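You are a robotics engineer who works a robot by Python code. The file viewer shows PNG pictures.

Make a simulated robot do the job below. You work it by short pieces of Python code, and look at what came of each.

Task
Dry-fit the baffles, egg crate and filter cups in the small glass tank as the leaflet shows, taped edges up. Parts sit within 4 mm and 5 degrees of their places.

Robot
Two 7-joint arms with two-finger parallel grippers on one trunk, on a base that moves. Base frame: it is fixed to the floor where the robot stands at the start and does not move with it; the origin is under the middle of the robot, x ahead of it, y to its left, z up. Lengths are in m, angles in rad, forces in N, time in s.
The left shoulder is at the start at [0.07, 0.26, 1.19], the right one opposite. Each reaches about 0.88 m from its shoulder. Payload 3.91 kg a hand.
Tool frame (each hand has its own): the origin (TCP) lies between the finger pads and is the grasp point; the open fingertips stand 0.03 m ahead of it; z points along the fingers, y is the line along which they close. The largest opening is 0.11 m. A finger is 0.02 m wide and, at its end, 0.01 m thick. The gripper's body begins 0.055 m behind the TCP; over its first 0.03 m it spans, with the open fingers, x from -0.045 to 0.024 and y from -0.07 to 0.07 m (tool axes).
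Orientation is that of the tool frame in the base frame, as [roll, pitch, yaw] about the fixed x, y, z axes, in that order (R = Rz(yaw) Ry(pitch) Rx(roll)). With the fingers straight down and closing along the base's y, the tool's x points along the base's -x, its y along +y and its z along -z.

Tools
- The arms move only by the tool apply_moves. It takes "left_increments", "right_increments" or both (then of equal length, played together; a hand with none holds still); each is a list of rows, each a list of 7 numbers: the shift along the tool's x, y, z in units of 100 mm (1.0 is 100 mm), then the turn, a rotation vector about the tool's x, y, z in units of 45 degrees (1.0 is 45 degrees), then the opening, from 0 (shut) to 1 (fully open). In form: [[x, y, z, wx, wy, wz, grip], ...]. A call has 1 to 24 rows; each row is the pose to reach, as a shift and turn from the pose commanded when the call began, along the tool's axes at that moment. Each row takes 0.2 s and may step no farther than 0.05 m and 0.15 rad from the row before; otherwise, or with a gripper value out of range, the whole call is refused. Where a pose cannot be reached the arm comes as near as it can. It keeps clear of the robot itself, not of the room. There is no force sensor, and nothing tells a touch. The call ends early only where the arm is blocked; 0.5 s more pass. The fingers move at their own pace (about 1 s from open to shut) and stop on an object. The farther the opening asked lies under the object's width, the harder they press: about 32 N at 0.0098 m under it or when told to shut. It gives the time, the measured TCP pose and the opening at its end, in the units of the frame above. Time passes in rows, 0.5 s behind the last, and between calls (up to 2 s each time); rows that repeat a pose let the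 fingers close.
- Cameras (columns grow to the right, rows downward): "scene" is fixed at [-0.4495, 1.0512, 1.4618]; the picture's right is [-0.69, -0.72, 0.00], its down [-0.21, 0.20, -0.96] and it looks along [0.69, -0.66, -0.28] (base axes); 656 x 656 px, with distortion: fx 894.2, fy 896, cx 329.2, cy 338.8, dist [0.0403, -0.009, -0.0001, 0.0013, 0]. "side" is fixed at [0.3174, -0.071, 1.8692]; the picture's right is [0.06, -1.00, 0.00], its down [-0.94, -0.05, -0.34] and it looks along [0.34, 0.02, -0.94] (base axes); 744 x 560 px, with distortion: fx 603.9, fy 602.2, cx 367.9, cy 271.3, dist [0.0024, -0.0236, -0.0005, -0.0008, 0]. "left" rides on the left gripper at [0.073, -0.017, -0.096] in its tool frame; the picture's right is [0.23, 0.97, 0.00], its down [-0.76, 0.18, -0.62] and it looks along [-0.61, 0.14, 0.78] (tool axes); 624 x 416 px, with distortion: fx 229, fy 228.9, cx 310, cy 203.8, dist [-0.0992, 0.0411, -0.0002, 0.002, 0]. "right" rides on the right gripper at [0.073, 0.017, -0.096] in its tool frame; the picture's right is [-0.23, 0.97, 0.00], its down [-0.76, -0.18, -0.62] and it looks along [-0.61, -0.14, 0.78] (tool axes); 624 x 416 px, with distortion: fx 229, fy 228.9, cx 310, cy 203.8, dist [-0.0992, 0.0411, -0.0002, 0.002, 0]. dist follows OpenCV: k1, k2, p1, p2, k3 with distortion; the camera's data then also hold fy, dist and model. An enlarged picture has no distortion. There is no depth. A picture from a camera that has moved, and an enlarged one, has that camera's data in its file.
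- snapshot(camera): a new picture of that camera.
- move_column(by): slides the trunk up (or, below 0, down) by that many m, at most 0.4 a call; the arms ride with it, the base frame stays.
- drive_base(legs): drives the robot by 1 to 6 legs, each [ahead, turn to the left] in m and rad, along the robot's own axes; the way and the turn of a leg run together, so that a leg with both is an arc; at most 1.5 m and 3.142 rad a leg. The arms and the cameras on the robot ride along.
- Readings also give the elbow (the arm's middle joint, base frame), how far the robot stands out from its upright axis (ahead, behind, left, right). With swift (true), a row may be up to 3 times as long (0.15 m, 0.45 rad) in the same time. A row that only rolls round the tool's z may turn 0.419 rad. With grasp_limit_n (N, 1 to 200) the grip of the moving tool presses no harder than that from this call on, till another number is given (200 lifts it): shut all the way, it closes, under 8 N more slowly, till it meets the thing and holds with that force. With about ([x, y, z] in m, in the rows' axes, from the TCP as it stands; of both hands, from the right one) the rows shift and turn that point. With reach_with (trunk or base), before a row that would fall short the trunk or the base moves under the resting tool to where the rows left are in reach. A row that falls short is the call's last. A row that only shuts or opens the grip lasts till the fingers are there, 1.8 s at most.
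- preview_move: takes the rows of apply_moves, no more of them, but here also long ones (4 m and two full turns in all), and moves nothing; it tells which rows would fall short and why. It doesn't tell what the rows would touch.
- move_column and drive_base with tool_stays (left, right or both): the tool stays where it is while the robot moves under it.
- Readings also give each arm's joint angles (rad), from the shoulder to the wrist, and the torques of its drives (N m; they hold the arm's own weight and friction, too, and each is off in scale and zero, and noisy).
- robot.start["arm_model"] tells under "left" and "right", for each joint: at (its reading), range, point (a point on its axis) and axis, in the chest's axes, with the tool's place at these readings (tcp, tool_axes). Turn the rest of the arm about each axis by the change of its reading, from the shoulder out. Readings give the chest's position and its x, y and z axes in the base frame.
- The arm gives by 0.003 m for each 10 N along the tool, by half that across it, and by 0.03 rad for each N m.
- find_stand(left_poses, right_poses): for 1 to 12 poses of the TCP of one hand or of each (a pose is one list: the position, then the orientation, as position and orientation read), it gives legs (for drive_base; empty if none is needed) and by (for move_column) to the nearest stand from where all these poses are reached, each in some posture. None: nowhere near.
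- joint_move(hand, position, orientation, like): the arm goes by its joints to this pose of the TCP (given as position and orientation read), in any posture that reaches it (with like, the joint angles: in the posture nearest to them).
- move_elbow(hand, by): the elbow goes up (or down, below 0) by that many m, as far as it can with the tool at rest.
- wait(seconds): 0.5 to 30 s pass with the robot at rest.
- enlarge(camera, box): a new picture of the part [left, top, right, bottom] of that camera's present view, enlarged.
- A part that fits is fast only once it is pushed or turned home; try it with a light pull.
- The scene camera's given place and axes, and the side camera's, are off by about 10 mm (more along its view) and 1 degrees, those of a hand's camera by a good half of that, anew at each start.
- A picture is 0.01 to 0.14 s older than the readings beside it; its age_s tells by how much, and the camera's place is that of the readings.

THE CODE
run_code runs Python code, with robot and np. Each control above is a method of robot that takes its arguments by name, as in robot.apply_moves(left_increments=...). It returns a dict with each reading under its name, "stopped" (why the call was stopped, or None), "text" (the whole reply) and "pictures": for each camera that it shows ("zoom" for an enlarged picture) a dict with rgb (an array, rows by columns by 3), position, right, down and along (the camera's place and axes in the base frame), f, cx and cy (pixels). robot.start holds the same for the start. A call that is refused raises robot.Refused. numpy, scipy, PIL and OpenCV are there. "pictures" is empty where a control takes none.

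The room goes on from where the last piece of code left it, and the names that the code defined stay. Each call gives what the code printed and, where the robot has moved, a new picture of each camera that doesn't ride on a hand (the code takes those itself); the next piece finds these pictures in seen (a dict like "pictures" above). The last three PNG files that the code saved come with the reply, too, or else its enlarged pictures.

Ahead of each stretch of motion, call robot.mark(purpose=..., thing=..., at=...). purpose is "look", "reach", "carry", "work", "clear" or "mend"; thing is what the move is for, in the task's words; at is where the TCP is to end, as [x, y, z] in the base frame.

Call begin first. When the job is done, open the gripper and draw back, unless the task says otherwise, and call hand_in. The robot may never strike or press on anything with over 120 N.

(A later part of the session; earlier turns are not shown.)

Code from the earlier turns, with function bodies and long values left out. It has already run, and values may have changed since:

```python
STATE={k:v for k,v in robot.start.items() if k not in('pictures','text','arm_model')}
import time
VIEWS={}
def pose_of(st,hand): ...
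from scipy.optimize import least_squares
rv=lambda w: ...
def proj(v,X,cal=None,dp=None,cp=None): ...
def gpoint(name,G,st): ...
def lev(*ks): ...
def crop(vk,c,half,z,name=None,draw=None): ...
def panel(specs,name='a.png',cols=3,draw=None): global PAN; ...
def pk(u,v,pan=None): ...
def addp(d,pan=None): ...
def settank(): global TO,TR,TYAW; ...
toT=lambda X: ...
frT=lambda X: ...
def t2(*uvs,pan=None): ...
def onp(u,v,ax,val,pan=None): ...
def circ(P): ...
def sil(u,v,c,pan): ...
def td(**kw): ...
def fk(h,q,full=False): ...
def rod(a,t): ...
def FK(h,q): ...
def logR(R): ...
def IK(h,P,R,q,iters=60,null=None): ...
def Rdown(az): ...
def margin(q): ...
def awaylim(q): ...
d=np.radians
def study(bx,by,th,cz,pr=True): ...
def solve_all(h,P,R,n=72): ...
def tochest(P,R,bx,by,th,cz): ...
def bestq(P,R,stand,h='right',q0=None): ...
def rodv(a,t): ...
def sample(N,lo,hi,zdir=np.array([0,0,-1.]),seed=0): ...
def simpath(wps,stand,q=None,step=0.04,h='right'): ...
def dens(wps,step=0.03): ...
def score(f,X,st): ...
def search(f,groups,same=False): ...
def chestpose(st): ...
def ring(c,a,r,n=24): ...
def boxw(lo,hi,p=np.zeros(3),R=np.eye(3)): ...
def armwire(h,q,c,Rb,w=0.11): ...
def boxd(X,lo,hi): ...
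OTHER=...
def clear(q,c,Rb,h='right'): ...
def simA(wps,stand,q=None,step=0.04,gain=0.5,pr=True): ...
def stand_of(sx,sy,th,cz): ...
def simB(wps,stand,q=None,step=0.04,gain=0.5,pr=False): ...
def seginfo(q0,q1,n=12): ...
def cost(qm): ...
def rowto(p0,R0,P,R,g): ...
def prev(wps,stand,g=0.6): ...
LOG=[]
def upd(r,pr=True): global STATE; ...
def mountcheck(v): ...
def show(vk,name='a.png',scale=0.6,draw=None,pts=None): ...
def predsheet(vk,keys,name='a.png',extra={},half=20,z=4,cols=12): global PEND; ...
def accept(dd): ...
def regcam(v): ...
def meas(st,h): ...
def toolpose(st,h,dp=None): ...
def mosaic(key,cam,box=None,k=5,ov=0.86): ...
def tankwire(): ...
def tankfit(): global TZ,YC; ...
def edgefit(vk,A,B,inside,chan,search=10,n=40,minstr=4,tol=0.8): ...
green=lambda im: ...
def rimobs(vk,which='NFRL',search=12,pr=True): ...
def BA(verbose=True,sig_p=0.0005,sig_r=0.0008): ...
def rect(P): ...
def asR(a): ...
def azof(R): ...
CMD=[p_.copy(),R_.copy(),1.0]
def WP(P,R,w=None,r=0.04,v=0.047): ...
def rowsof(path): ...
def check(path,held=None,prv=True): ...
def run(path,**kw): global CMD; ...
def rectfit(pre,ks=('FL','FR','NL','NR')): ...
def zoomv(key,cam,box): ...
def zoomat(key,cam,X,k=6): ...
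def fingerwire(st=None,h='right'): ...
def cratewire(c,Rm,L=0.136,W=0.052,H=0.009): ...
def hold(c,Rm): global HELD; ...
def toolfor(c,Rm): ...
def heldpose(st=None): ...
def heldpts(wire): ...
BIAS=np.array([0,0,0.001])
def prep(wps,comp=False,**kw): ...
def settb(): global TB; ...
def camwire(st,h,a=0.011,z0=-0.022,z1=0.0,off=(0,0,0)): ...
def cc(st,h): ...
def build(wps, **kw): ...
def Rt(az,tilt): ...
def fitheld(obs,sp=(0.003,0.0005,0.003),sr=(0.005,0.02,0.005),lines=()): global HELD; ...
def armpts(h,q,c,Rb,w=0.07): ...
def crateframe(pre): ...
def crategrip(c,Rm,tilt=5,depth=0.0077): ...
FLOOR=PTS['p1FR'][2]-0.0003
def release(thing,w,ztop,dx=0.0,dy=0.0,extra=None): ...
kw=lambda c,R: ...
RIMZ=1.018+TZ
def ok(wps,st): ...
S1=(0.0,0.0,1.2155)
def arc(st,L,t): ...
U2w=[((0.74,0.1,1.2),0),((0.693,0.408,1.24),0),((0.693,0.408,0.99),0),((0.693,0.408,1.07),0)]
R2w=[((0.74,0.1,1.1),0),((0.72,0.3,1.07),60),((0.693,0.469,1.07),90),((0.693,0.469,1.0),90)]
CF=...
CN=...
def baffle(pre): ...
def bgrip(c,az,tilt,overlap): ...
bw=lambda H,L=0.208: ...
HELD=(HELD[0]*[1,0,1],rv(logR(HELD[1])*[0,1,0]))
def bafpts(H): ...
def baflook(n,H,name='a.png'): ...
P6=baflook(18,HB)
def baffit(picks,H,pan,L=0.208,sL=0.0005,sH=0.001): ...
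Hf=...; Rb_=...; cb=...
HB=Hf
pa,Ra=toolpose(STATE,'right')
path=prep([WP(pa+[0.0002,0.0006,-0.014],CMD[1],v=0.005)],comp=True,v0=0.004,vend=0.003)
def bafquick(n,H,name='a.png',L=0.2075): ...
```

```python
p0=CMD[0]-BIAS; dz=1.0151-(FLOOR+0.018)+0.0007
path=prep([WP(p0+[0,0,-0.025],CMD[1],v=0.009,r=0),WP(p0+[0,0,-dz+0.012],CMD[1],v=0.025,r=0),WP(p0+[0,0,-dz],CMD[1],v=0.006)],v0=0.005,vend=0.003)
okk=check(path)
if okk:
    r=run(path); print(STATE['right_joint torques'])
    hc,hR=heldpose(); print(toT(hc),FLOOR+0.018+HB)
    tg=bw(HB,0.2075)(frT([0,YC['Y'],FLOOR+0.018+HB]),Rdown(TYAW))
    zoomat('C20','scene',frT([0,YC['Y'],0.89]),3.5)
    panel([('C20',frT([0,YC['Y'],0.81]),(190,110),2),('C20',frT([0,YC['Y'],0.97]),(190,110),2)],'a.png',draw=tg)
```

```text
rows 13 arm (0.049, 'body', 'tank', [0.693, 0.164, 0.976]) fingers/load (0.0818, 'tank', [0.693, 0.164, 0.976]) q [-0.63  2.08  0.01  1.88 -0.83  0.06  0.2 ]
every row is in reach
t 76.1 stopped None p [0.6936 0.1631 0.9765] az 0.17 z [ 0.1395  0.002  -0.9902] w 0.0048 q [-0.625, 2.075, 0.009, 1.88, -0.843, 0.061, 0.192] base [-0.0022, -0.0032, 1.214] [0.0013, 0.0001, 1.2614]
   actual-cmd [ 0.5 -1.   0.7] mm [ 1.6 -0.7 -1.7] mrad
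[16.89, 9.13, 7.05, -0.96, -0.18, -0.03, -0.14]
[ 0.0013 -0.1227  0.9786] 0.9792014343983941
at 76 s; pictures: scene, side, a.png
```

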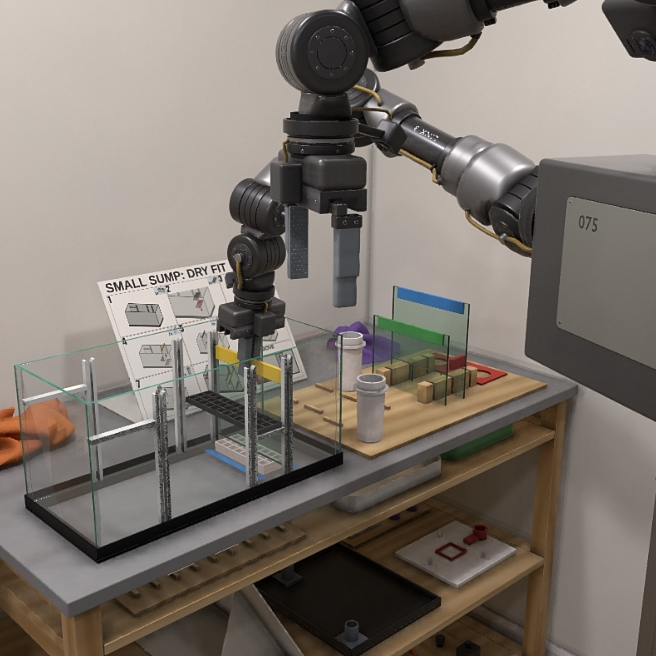

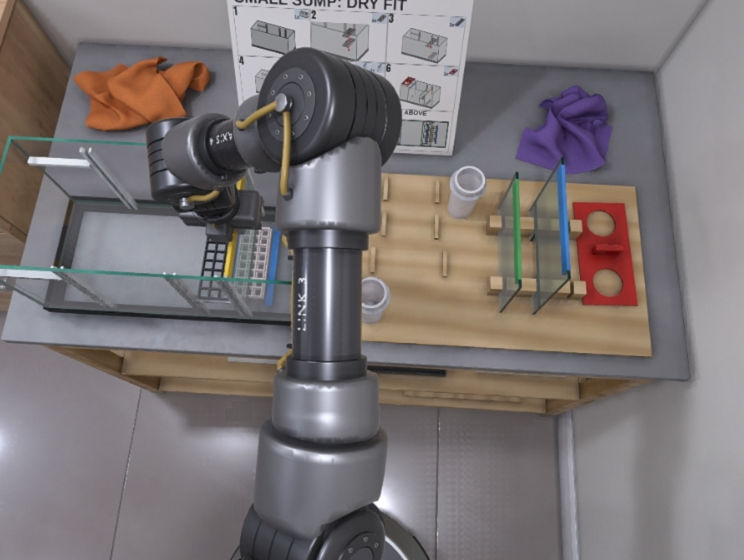

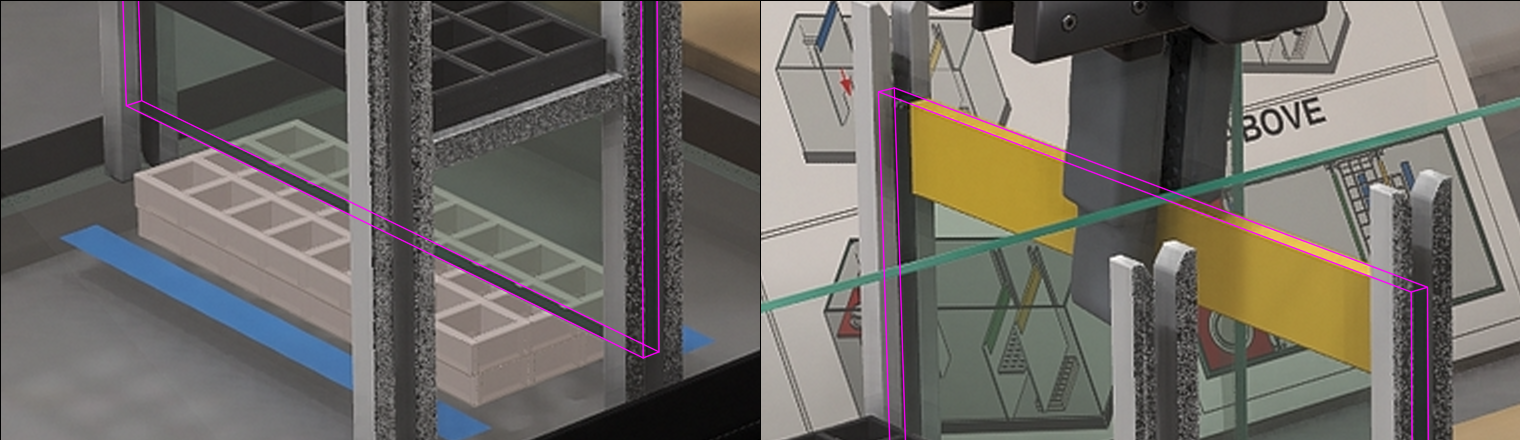

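```python
r=release('yellow baffle',0.036,1.075)
S2=arc(S1,0.16,-0.03); print(S2)
G2=[((0.7,0.1,1.08),0),((0.732,-0.294,1.04),0),((0.732,-0.294,0.935),0),((0.732,-0.294,1.03),0),((0.73,-0.05,1.19),0),((0.694,0.24,1.19),0),((0.694,0.24,0.945),0),((0.694,0.24,1.07),0)]
def RP(az): return [((0.72,0.0,1.08),az/3),((0.75,-0.35,1.0),az),((0.759,-0.492,0.92),az),((0.759,-0.492,0.823),az),((0.759,-0.48,0.92),az),((0.75,-0.33,1.0),az),((0.74,-0.1,1.075),az)]
t=time.time()
for L in(-0.2,-0.25,-0.3):
  for tt in(-0.1,0.03,0.16):
    st=arc(S2,L,tt); print(L,tt,np.round(st,3),[(cz,''.join('+' if ok(w,(*st,cz))[0] else '-' for w in(G2,RP(90),RP(-90)))) for cz in(1.12,1.19,1.26)])
print(time.time()-t)
```

```text
t 78.4 stopped None p [0.6917 0.1619 1.0785] az 0.34 z [ 0.1376  0.0024 -0.9905] w 0.0357 q [-0.325, 2.161, -0.059, 1.922, -0.997, 0.243, 0.183] base [-0.0022, -0.0032, 1.214] [0.0013, 0.0002, 1.2613]
   actual-cmd [-1.4 -2.2  2.5] mm [1.6 1.3 1.3] mrad
(np.float64(0.057900499019631846), np.float64(0.1491496304751597), 1.1855)
-0.2 -0.1 [-0.026 -0.032  1.086] [(1.12, '-++'), (1.19, '---'), (1.26, '+--')]
-0.2 0.03 [-0.014 -0.037  1.216] [(1.12, '---'), (1.19, '+--'), (1.26, '+--')]
-0.2 0.16 [-0.002 -0.041  1.346] [(1.12, '---'), (1.19, '+--'), (1.26, '+--')]
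-0.25 -0.1 [-0.047 -0.077  1.086] [(1.12, '-++'), (1.19, '---'), (1.26, '---')]
-0.25 0.03 [-0.033 -0.084  1.216] [(1.12, '-++'), (1.19, '---'), (1.26, '+--')]
-0.25 0.16 [-0.017 -0.089  1.346] [(1.12, '---'), (1.19, '+--'), (1.26, '+--')]
-0.3 -0.1 [-0.069 -0.123  1.086] [(1.12, '-++'), (1.19, '-++'), (1.26, '-++')]
-0.3 0.03 [-0.051 -0.131  1.216] [(1.12, '-++'), (1.19, '---'), (1.26, '---')]
-0.3 0.16 [-0.032 -0.137  1.346] [(1.12, '-++'), (1.19, '---'), (1.26, '+--')]
44.22474384307861
at 78 s; pictures: scene, side
```

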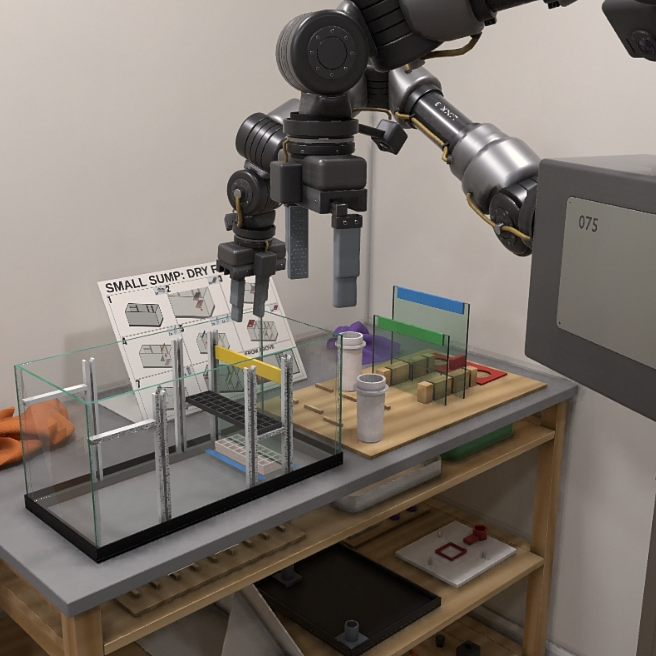

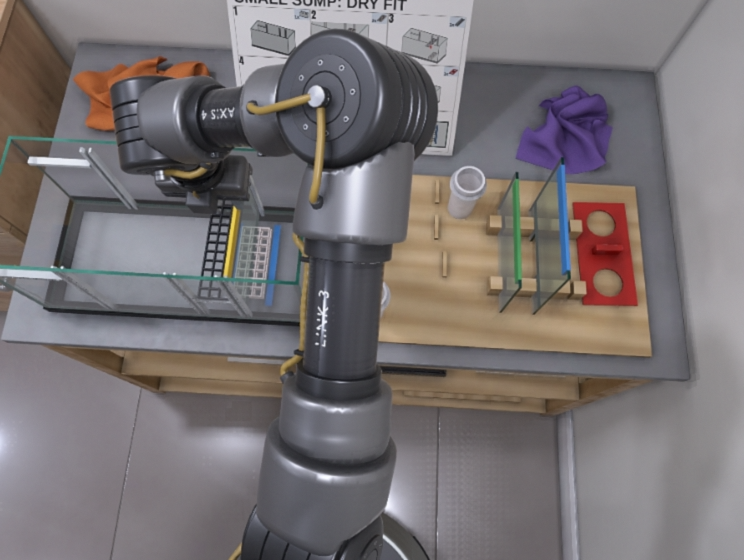

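```python
def T8(w): return [(P,Rt(a,8)) for P,a in w]
for L,tt in((0.12,0.0),(0.14,-0.05),(0.14,0.02),(0.16,-0.1),(0.16,-0.03)):
    st=arc(S1,L,tt); print(L,tt,np.round(st,3),[(cz,''.join('+' if ok(w,(*st,cz))[0] else '-' for w in(T8(U2w),T8(G2),R2w,CF,CN))) for cz in(1.26,)])
```

```text
0.12 0.0 [0.042 0.113 1.216] [(1.26, '+++++')]
0.14 -0.05 [0.052 0.13  1.166] [(1.26, '+++++')]
0.14 0.02 [0.047 0.132 1.236] [(1.26, '+++++')]
0.16 -0.1 [0.063 0.147 1.116] [(1.26, '+++++')]
0.16 -0.03 [0.058 0.149 1.186] [(1.26, '+++++')]
at 78 s; pictures: scene, side
```

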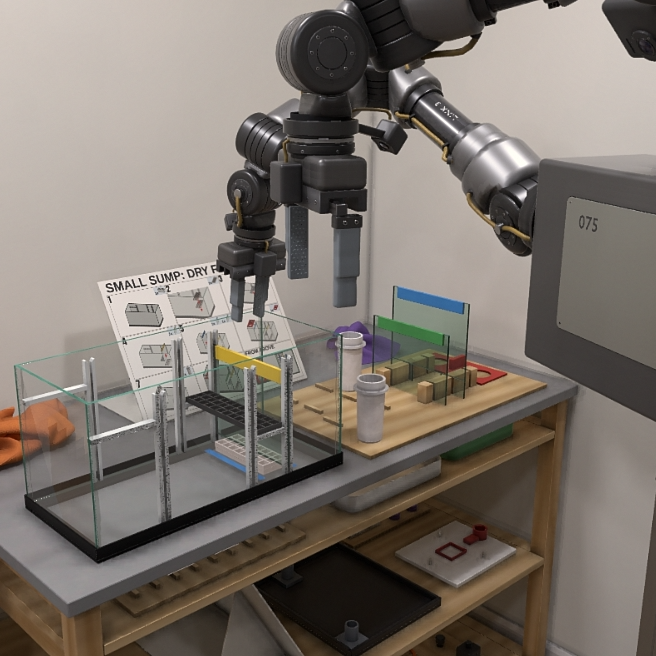

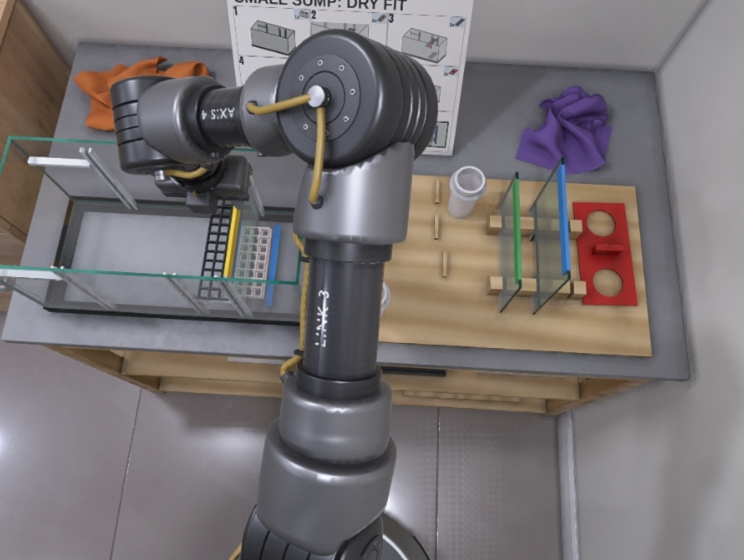

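```python
cu,azu,Lu,Hu,_=baffle('u'); gu,Rgu=bgrip(cu,azu,8,0.04); print(gu)
del OTHER['blue']
OTHER['yellowIn']=(tuple(frT([-0.104,YC['Y']-0.004,0.8])),tuple(frT([0.104,YC['Y']+0.004,0.98])))
path=prep([WP((gu[0],gu[1],1.08),Rgu,r=0.035),WP(gu+[-0.001,0.001,0.04],Rgu,r=0),WP(gu+[-0.001,0.001,0],Rgu,v=0.02)],vend=0.005)
okk=check(path)
if okk and len(path)<24:
    robot.mark(purpose='reach',thing='blue baffle',at=gu.tolist())
    path+=[(path[-1][0],path[-1][1],0.0)]
    r=run(path)
    zoomat('R21','right',cu+[0.04,0,-0.1],2.5)
    hold(cu,Rdown(d(azu))); hc,hR=heldpose()
    show('R21','a.png',1,draw=bw(0.205)(hc,hR))
```

```text
[ 0.7307 -0.3545  0.9841]
rows 17 arm (0.096, 'body', 'green', [0.73, -0.354, 0.985]) fingers/load (0.0264, 'tank', [0.703, 0.021, 1.077]) q [ 0.93  2.28 -1.97  1.45 -0.56  0.42 -0.99]
every row is in reach
t 82.9 stopped None p [ 0.7283 -0.3539  0.9853] az 0.34 z [ 0.1376  0.0024 -0.9905] w 0.0047 q [0.932, 2.274, -1.974, 1.447, -0.557, 0.421, -0.986] base [-0.0022, -0.0032, 1.214] [0.0006, -0.0006, 1.2604]
   actual-cmd [-1.4 -0.4  0.2] mm [1.6 1.6 0.5] mrad
held [ 0.005  -0.0005 -0.0081] [-0.0005 -0.1367 -0.0003]
at 83 s; pictures: scene, side, a.png
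```

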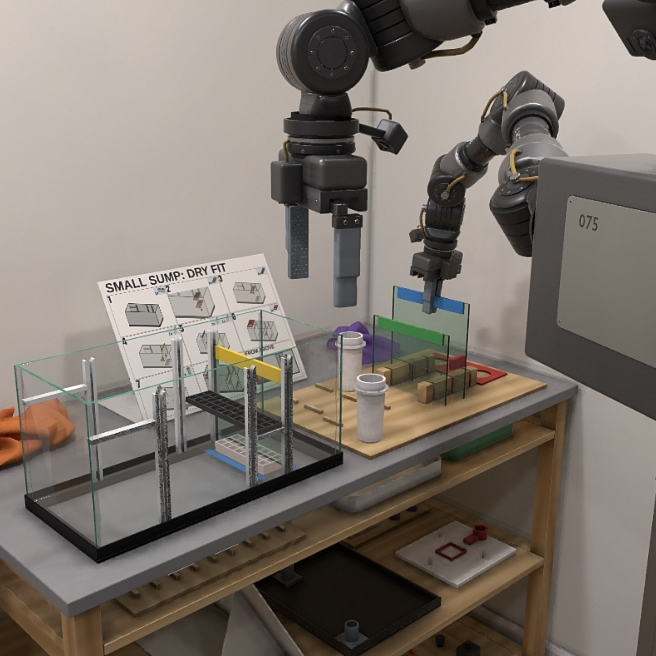

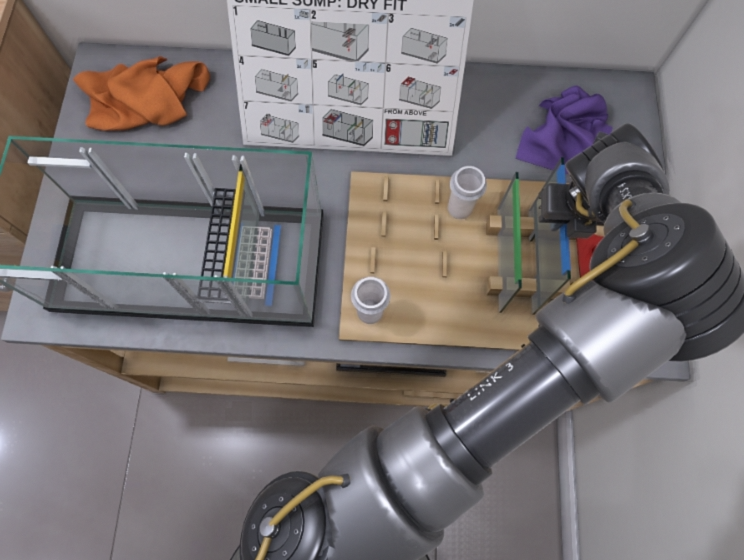

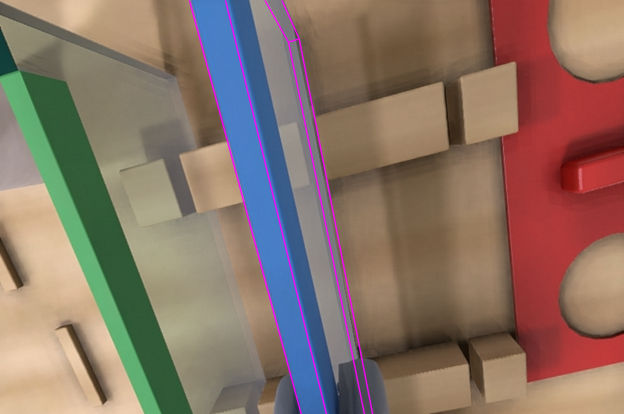

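```python
HELD=(HELD[0]*[1,0,1],rv(logR(HELD[1])*[0,1,0])); HB=0.205
Puh,Ru_=toolfor(frT([0,YC['U'],RIMZ+0.007+HB]),Rdown(TYAW)); Puf,_=toolfor(frT([0,YC['U'],FLOOR+HB]),Rdown(TYAW)); print(Puh,Puf)
p0=CMD[0]-BIAS; zc=Puh[2]+0.022
path=prep([WP(p0+[0,0,0.04],CMD[1],v=0.022,r=0.01),WP((p0[0],p0[1],1.215),Ru_,r=0.05),WP((0.725,-0.1,zc),Ru_,r=0.1),WP((0.685,0.13,zc),Ru_)],v0=0.008,vend=0.015,acc=0.016)
okk=check(path,bafpts(HB))
def drive(legs):
    global CMD
    c0,R0=chestpose(STATE); h0=np.arctan2(R0[1,0],R0[0,0]); pa,Ra=pose_of(STATE,'right')
    r=upd(robot.drive_base(legs=legs)); c1,R1=chestpose(STATE); h1=np.arctan2(R1[1,0],R1[0,0]); Rz=rv([0,0,h1-h0])
    P=Rz@(CMD[0]-c0*[1,1,0])+c1*[1,1,0]; R=Rz@CMD[1]; p,Rm=pose_of(STATE,'right'); print('   after drive actual-cmd',np.round((p-P)*1000,1),np.round(logR(Rm@R.T)*1000,1))
    CMD[0]=P;CMD[1]=R; return r
if okk and len(path)<=24:
    robot.mark(purpose='carry',thing='blue baffle',at=Puf.tolist())
    r=run(path)
    if STATE['right_width']>0.003 and not r['stopped']:
        r=drive([[0.14,-0.02]])
        if not r['stopped']:
            path=prep([WP((Puh[0],Puh[1],zc),Ru_,r=0.018),WP(Puh,Ru_,v=0.012)],v0=0.012,vend=0.005)
            if check(path,bafpts(HB)):
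                r=run(path); hc,hR=heldpose(); print(toT(hc+HB*hR[:,2]),YC['U'],azof(hR),hR[:,2])
                P8=baflook(22,HB)
```

```text
[0.6892 0.4074 1.2232] [0.6892 0.4074 0.9876]
rows 18 arm (0.111, 'body', 'green', [0.73, -0.354, 1.0]) fingers/load (0.03, 'tank', [0.694, 0.08, 1.246]) q [-0.04  2.53 -0.31  1.86 -0.91  0.68  0.08]
every row is in reach
t 87.2 stopped None p [0.6863 0.1281 1.2473] az 0.17 z [ 0.1346  0.001  -0.9909] w 0.0047 q [-0.002, 2.398, -0.136, 1.829, -1.176, 0.623, 0.0] base [-0.0022, -0.0032, 1.214] [0.0017, -0.0004, 1.2596]
   actual-cmd [ 1.3 -1.9  1.1] mm [ 0.6  1.7 -1.9] mrad
t 89.2 stopped None p [0.7367 0.2466 1.2454] az -0.86 z [ 0.1356 -0.0014 -0.9908] w 0.0047 q [-0.002, 2.398, -0.136, 1.829, -1.176, 0.623, 0.0] base [0.0458, 0.1341, 1.194] [0.0512, 0.132, 1.2601]
   after drive actual-cmd [-0.1 -2.8 -0.8] [ 0.6  0.7 -0.9]
rows 8 arm (0.257, 'body', 'tank', [0.689, 0.407, 1.224]) fingers/load (0.0081, 'tank', [0.689, 0.407, 1.224]) q [-0.42  2.56  0.2   1.71 -1.02  0.66  0.31]
every row is in reach
t 91.3 stopped None p [0.6908 0.4054 1.2244] az -0.11 z [ 0.1376  0.0033 -0.9905] w 0.0047 q [-0.457, 2.457, 0.368, 1.686, -1.22, 0.597, 0.243] base [0.0458, 0.134, 1.194] [0.0505, 0.1327, 1.2601]
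   actual-cmd [ 1.6 -2.   0.2] mm [ 3.6 -1.3 -6.5] mrad
[0.0018 0.1207 1.0281] 0.12201373617464668 -0.08653848951627975 [ 0.0013  0.0036 -1.    ]
at 91 s; pictures: scene, side, a.png
```

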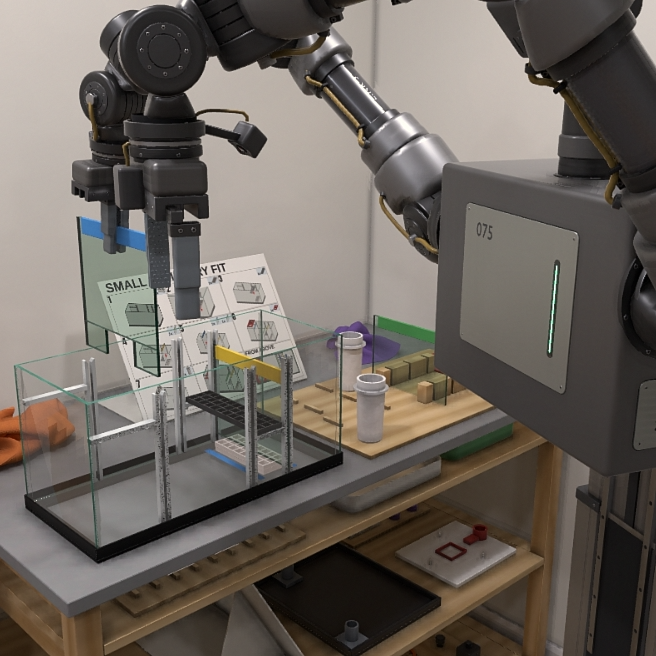

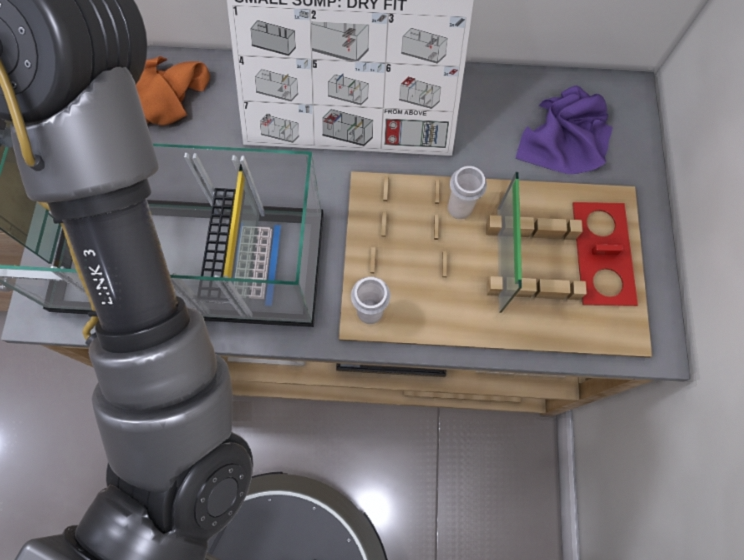

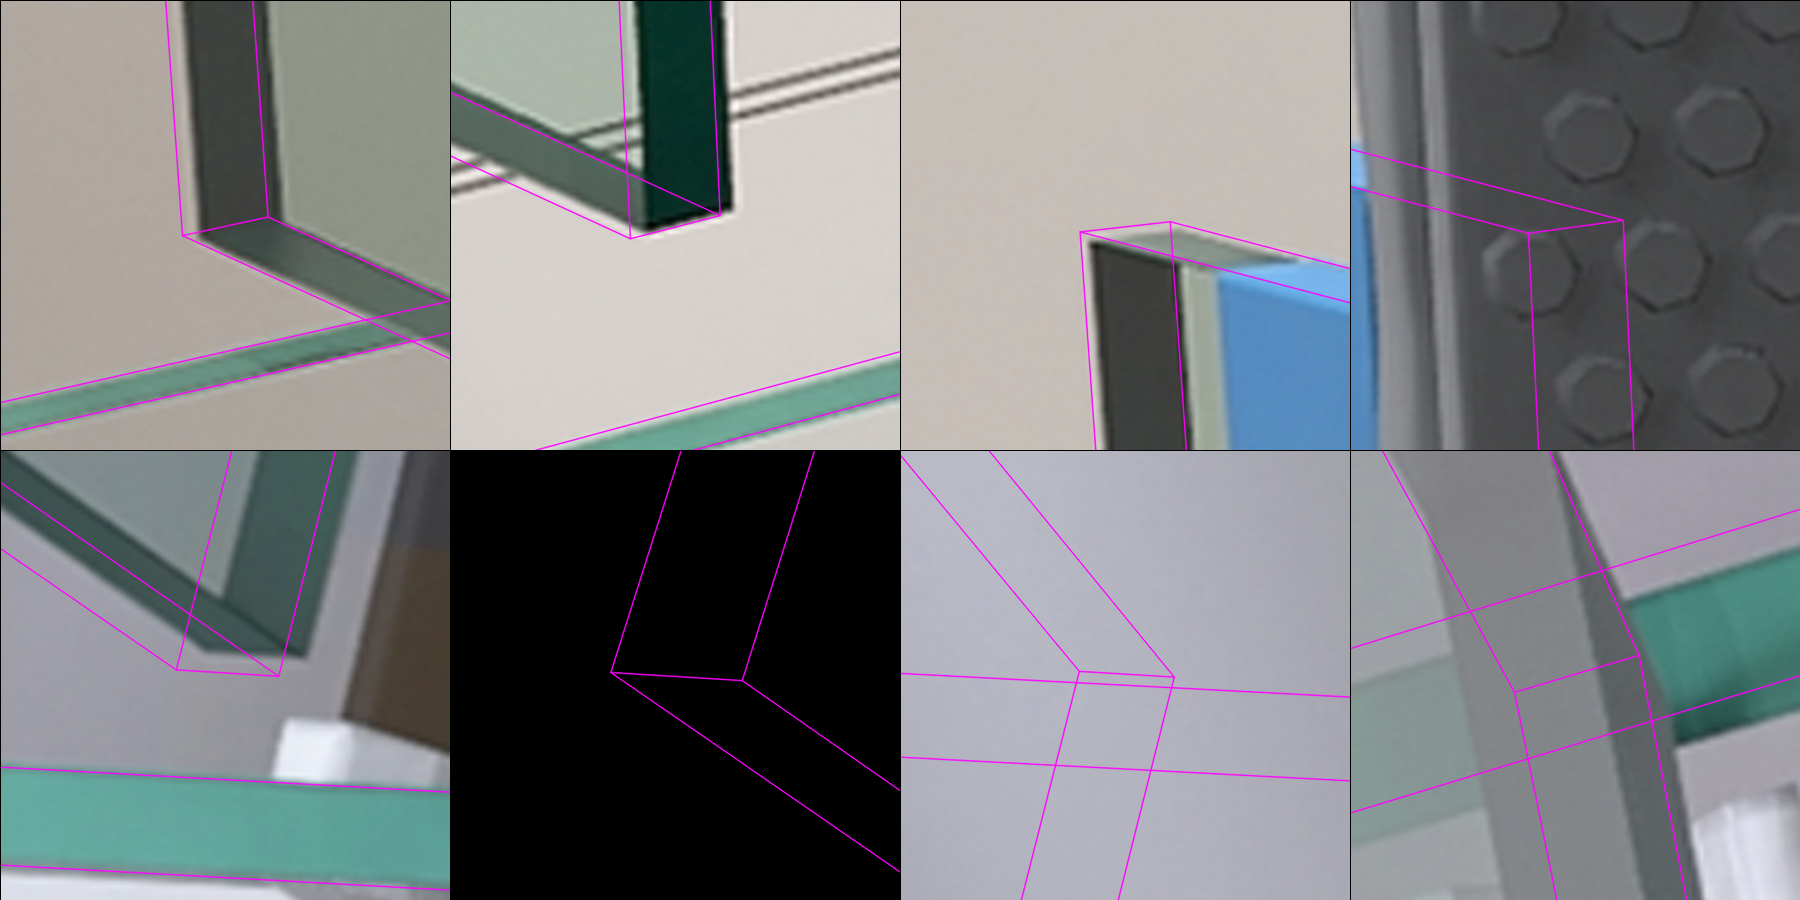

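```python
cb,Rb_,Lf,Hf=baffit([(1,-1,0,199,235),(1,1,0,284,219),(-1,-1,0,645,232),(-1,1,0,734,209),(1,-1,1,1089,241),(1,1,1,1176,230),(-1,-1,0,204,652),(-1,1,0,306,657)],HB,P8,L=0.2075,sL=0.0002)
print(YC['U'],RIMZ); print(STATE['right_joint angles'])
```

```text
res [-0.1  0.3  0.  -0.3 -0.7 -0.4 -0.6 -0.4 -0.3 -0.1  0.3  0.   0.4  0.5  0.5  0.8] L 0.2075 H 0.2048 rot [ 0.0016  0.0001 -0.0062]
NB [-0.1013  0.1201  1.0279]
FB [0.1062 0.1189 1.0279]
NT [-0.1013  0.1198  1.2327]
FT [0.1062 0.1185 1.2326]
0.12201373617464668 1.0199338136097436
[-0.457, 2.457, 0.368, 1.686, -1.22, 0.597, 0.243]
at 91 s; pictures: none, as the robot has not moved
```

```python
hold(cb,Rb_); HB=Hf
def nudge(dP,dyaw=0.0,v=0.005,dR=None):
    R=rv([0,0,dyaw] if dR is None else dR)@CMD[1]
    return prep([WP(CMD[0]-BIAS+np.array(dP),R,v=v)],v0=0.004,vend=0.003)
r=run(nudge([-0.0025,0.0024,-0.005],0.005))
P9=bafquick(23,HB)
```

```text
held [ 0.0067  0.0003 -0.007 ] [-0.0007 -0.1375  0.0007]
t 92.0 stopped None p [0.6891 0.4085 1.2202] az 0.40 z [ 0.1356  0.0015 -0.9908] w 0.0047 q [-0.468, 2.457, 0.374, 1.691, -1.21, 0.588, 0.25] base [0.0458, 0.134, 1.194] [0.0503, 0.1328, 1.2601]
   actual-cmd [ 2.4 -1.3  1. ] mm [ 0.6  0.7 -2.9] mrad
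model [-0.1024  0.1227  1.0234] [0.1051 0.123  1.0231]
at 92 s; pictures: scene, side, a.png
```

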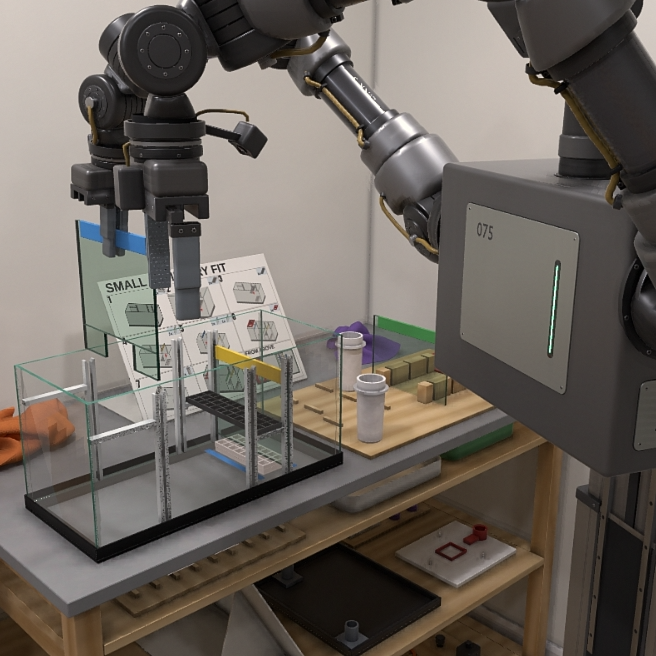

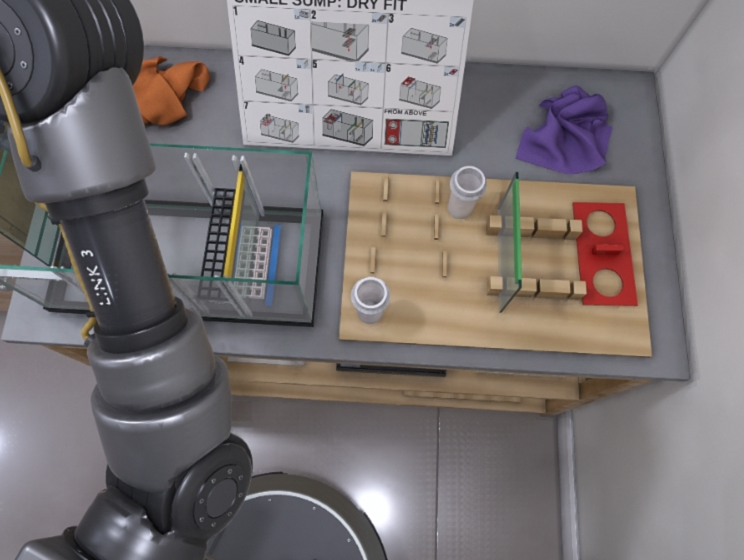

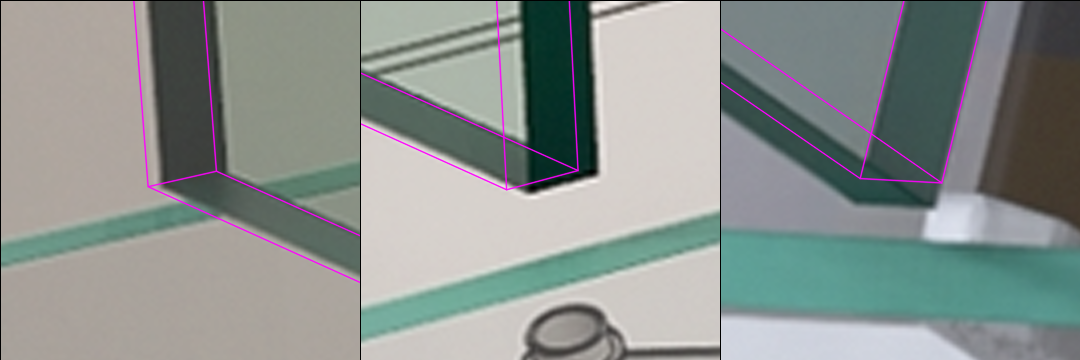

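```python
cb,Rb_,Lf,Hf=baffit([(1,-1,0,161,185),(1,1,0,228,172),(-1,-1,0,528,193),(-1,1,0,599,174),(-1,-1,0,855,203),(-1,1,0,936,208)],HB,P9,L=0.2075,sL=0.0001,sH=0.0001)
```

```text
res [-0.1  0.3  0.2 -0.3 -0.4 -0.2 -0.3 -0.2  0.1  0.4  0.3  0.2] L 0.2075 H 0.2048 rot [0.0003 0.0006 0.0028]
NB [-0.1041  0.1224  1.0236]
FB [0.1034 0.123  1.0235]
NT [-0.104   0.1224  1.2284]
FT [0.1035 0.1229 1.2283]
at 92 s; pictures: none, as the robot has not moved
```

```python
hold(cb,Rb_)
r=run(nudge([0.0003,-0.0003,-0.009]))
P9=bafquick(24,HB); print(STATE['right_joint torques'],LOG[-2]['right_joint torques'])
```

```text
held [ 0.0048  0.0005 -0.0076] [-0.0003 -0.1366 -0.0007]
t 92.8 stopped None p [0.6889 0.4088 1.2095] az 0.52 z [ 0.1356  0.0018 -0.9908] w 0.0047 q [-0.48, 2.445, 0.377, 1.709, -1.197, 0.567, 0.267] base [0.0458, 0.134, 1.194] [0.0508, 0.1327, 1.2601]
   actual-cmd [ 1.9 -0.7 -0.7] mm [ 0.6  0.7 -0.9] mrad
model [-0.1043  0.1225  1.0129] [0.1032 0.1235 1.0128]
[22.3, 7.34, 8.59, -3.25, 0.16, -0.06, 0.02] [21.64, 6.94, 8.78, -3.34, 0.22, -0.31, 0.05]
at 93 s; pictures: scene, side, a.png
```

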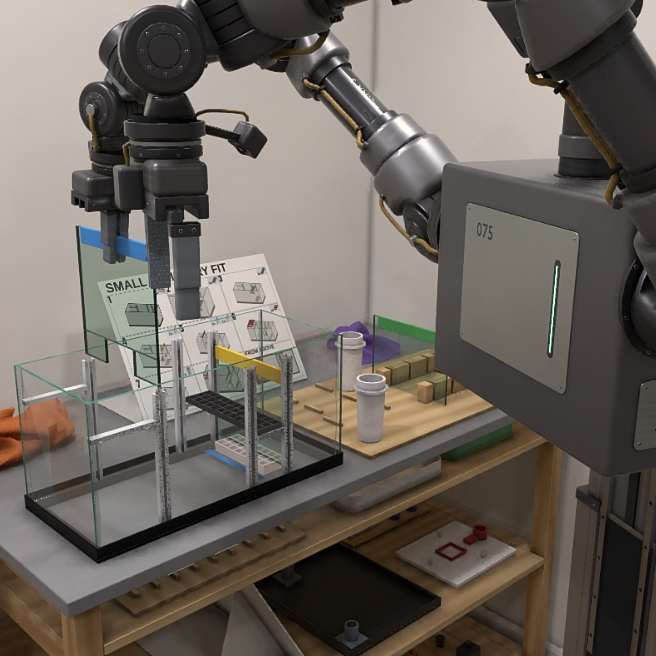

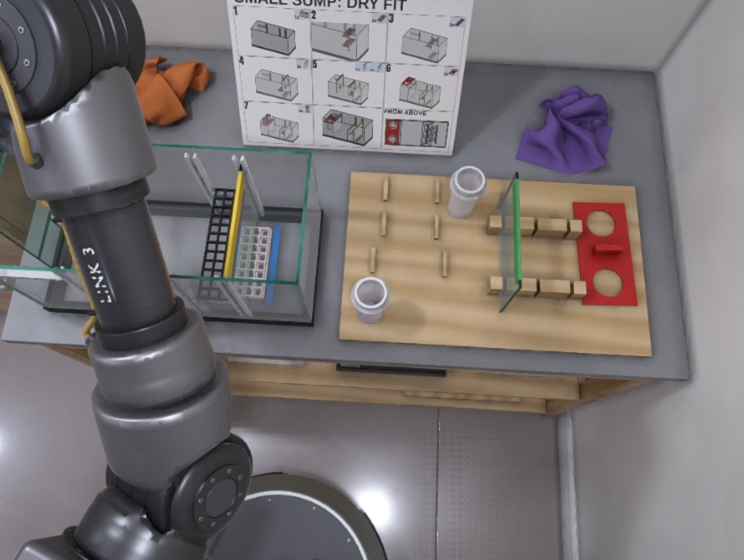

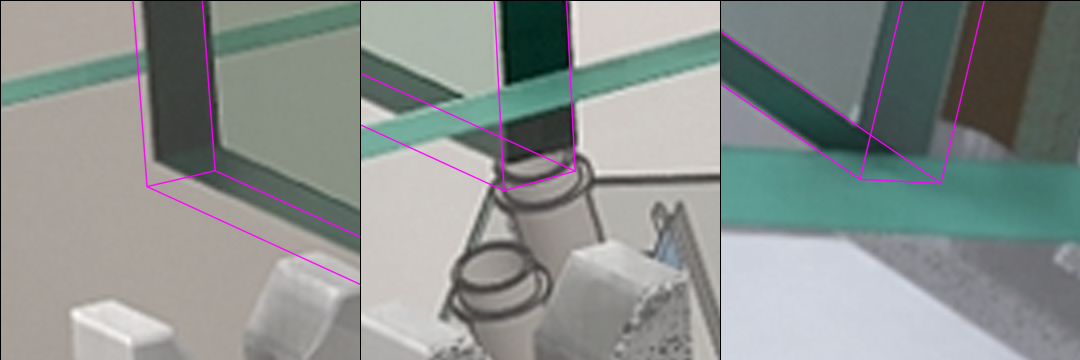

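```python
p0=CMD[0]-BIAS+[0,-0.0005,0]; dz=1.0146-FLOOR+0.0007; Rn=rv([0,0,-0.003])@CMD[1]
path=prep([WP(p0+[0,0,-0.025],Rn,v=0.009,r=0),WP(p0+[0,0,-dz+0.012],Rn,v=0.025,r=0),WP(p0+[0,0,-dz],Rn,v=0.006)],v0=0.005,vend=0.003)
okk=check(path)
if okk:
    r=run(path); print(STATE['right_joint torques'])
    hc,hR=heldpose(); print(toT(hc),FLOOR+HB)
    tg=bw(HB,0.2075)(frT([0,YC['U'],FLOOR+HB]),Rdown(TYAW))
    zoomat('C25','scene',frT([0,YC['U'],0.89]),2.8)
    panel([('C25',frT([0,YC['U'],0.81]),(180,110),2),('C25',frT([0,YC['U'],0.985]),(180,110),2)],'a.png',draw=tg)
```

```text
rows 14 arm (0.049, 'body', 'tank', [0.687, 0.409, 0.986]) fingers/load (0.0813, 'tank', [0.687, 0.409, 0.986]) q [-0.92  2.35  0.34  1.81 -0.83  0.15  0.46]
every row is in reach
t 95.8 stopped None p [0.6891 0.4071 0.9864] az 0.40 z [ 0.1356  0.0015 -0.9908] w 0.0047 q [-0.929, 2.323, 0.379, 1.808, -0.873, 0.14, 0.438] base [0.0458, 0.134, 1.194] [0.0506, 0.1328, 1.2601]
   actual-cmd [ 2.1 -1.9  0.1] mm [0.6 0.7 0.1] mrad
[24.35, 5.24, 8.54, -1.23, -0.14, -0.32, -0.06]
[-0.0003  0.1213  0.9945] 0.9961300488394045
at 96 s; pictures: scene, side, a.png
```

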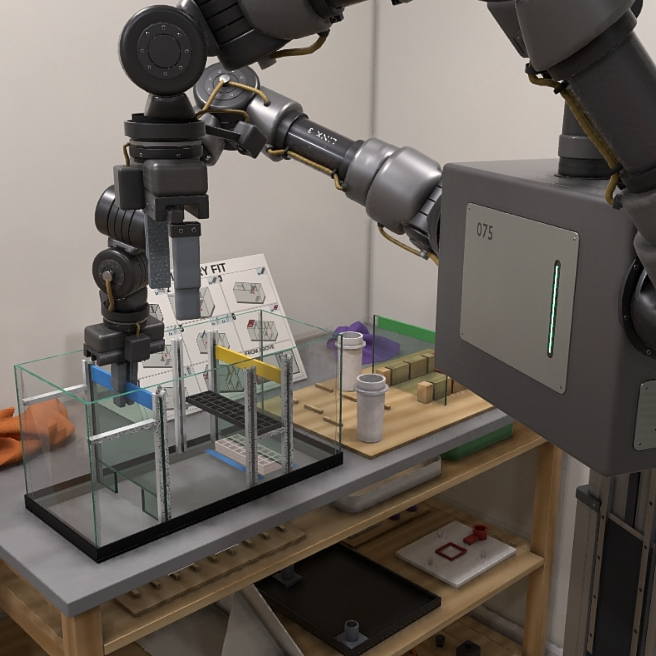

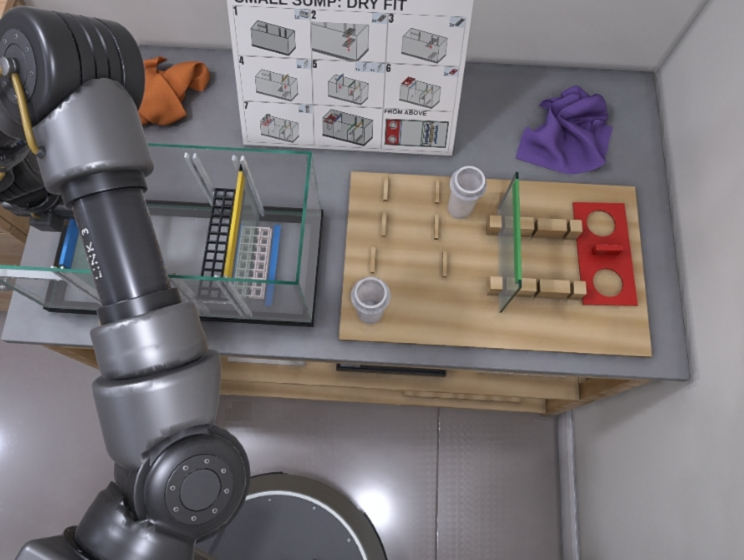

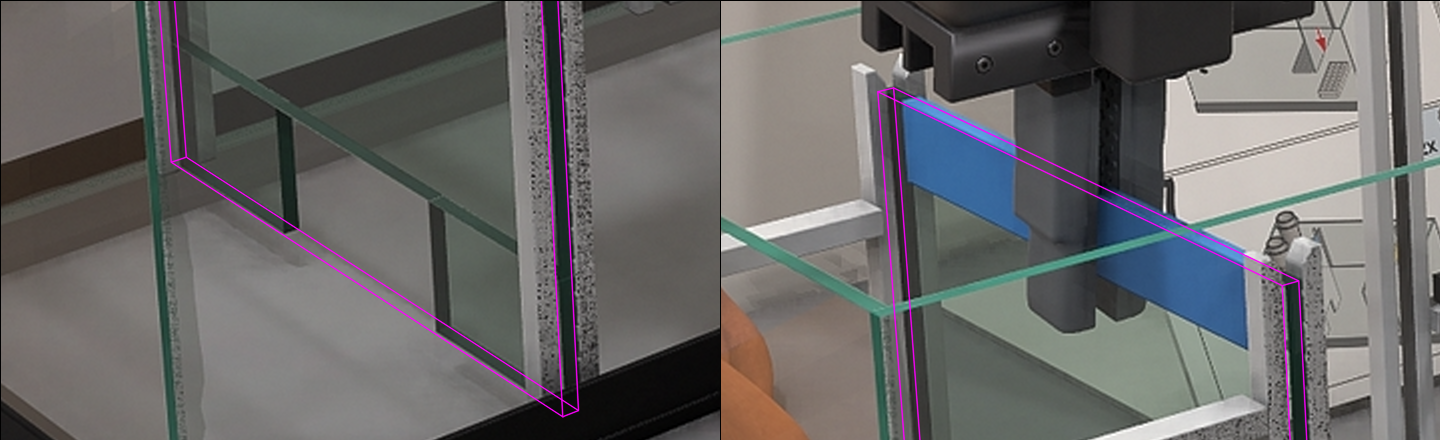

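```python
CMD[0]=CMD[0]+[0.0016,-0.0012,0]
r=release('blue baffle',0.036,1.08)
v=mosaic('R26','right',[60,0,420,290],k=4,ov=0.8)
OTHER['blueIn']=(tuple(frT([-0.104,YC['U']-0.004,0.8])),tuple(frT([0.104,YC['U']+0.004,0.997])))
cg,azg,Lg,Hg,_=baffle('g'); gg,Rgg=bgrip(cg,azg,8,0.026); print(gg)
del OTHER['green']
path=prep([WP((0.725,-0.02,1.08),Rgg,r=0.1),WP((gg[0],gg[1],1.04),Rgg,r=0.05),WP(gg+[0,0,0.035],Rgg,r=0),WP(gg,Rgg,v=0.02)],vend=0.005,acc=0.016)
okk=check(path)
if okk and len(path)<24:
    robot.mark(purpose='reach',thing='green baffle',at=gg.tolist())
    path+=[(path[-1][0],path[-1][1],0.0)]
    r=run(path)
    zoomat('R27','right',cg+[0.04,0,-0.1],2.5)
    hold(cg,Rdown(d(azg))); hc,hR=heldpose()
    show('R27','a.png',1,draw=bw(0.15)(hc,hR))
show('R26','b.png',0.8,draw=tankwire())
```

```text
t 98.1 stopped None p [0.6882 0.4081 1.0805] az 0.52 z [ 0.1356  0.0018 -0.9908] w 0.0356 q [-0.707, 2.339, 0.386, 1.827, -1.026, 0.297, 0.405] base [0.0458, 0.134, 1.194] [0.0512, 0.1327, 1.2601]
   actual-cmd [-0.4  0.3 -0.5] mm [0.6 0.7 2.1] mrad
[ 0.7293 -0.2944  0.9436]
rows 20 arm (0.108, 'body', 'tank', [0.721, 0.022, 1.08]) fingers/load (0.0288, 'tank', [0.721, 0.022, 1.08]) q [ 1.2   2.36 -2.12  1.35 -0.67  0.38 -1.24]
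every row is in reach
t 103.7 stopped None p [ 0.727  -0.2947  0.9453] az 0.00 z [ 0.1395  0.0006 -0.9902] w 0.0041 q [1.192, 2.37, -2.112, 1.368, -0.663, 0.37, -1.237] base [0.0458, 0.134, 1.194] [0.0507, 0.1324, 1.2601]
   actual-cmd [-2.3 -0.3  0.7] mm [ 0.6 -0.4 -4.2] mrad
held [ 0.0045 -0.0008  0.0067] [ 0.001  -0.1411 -0.0027]
at 104 s; pictures: scene, side, a.png, b.png
```

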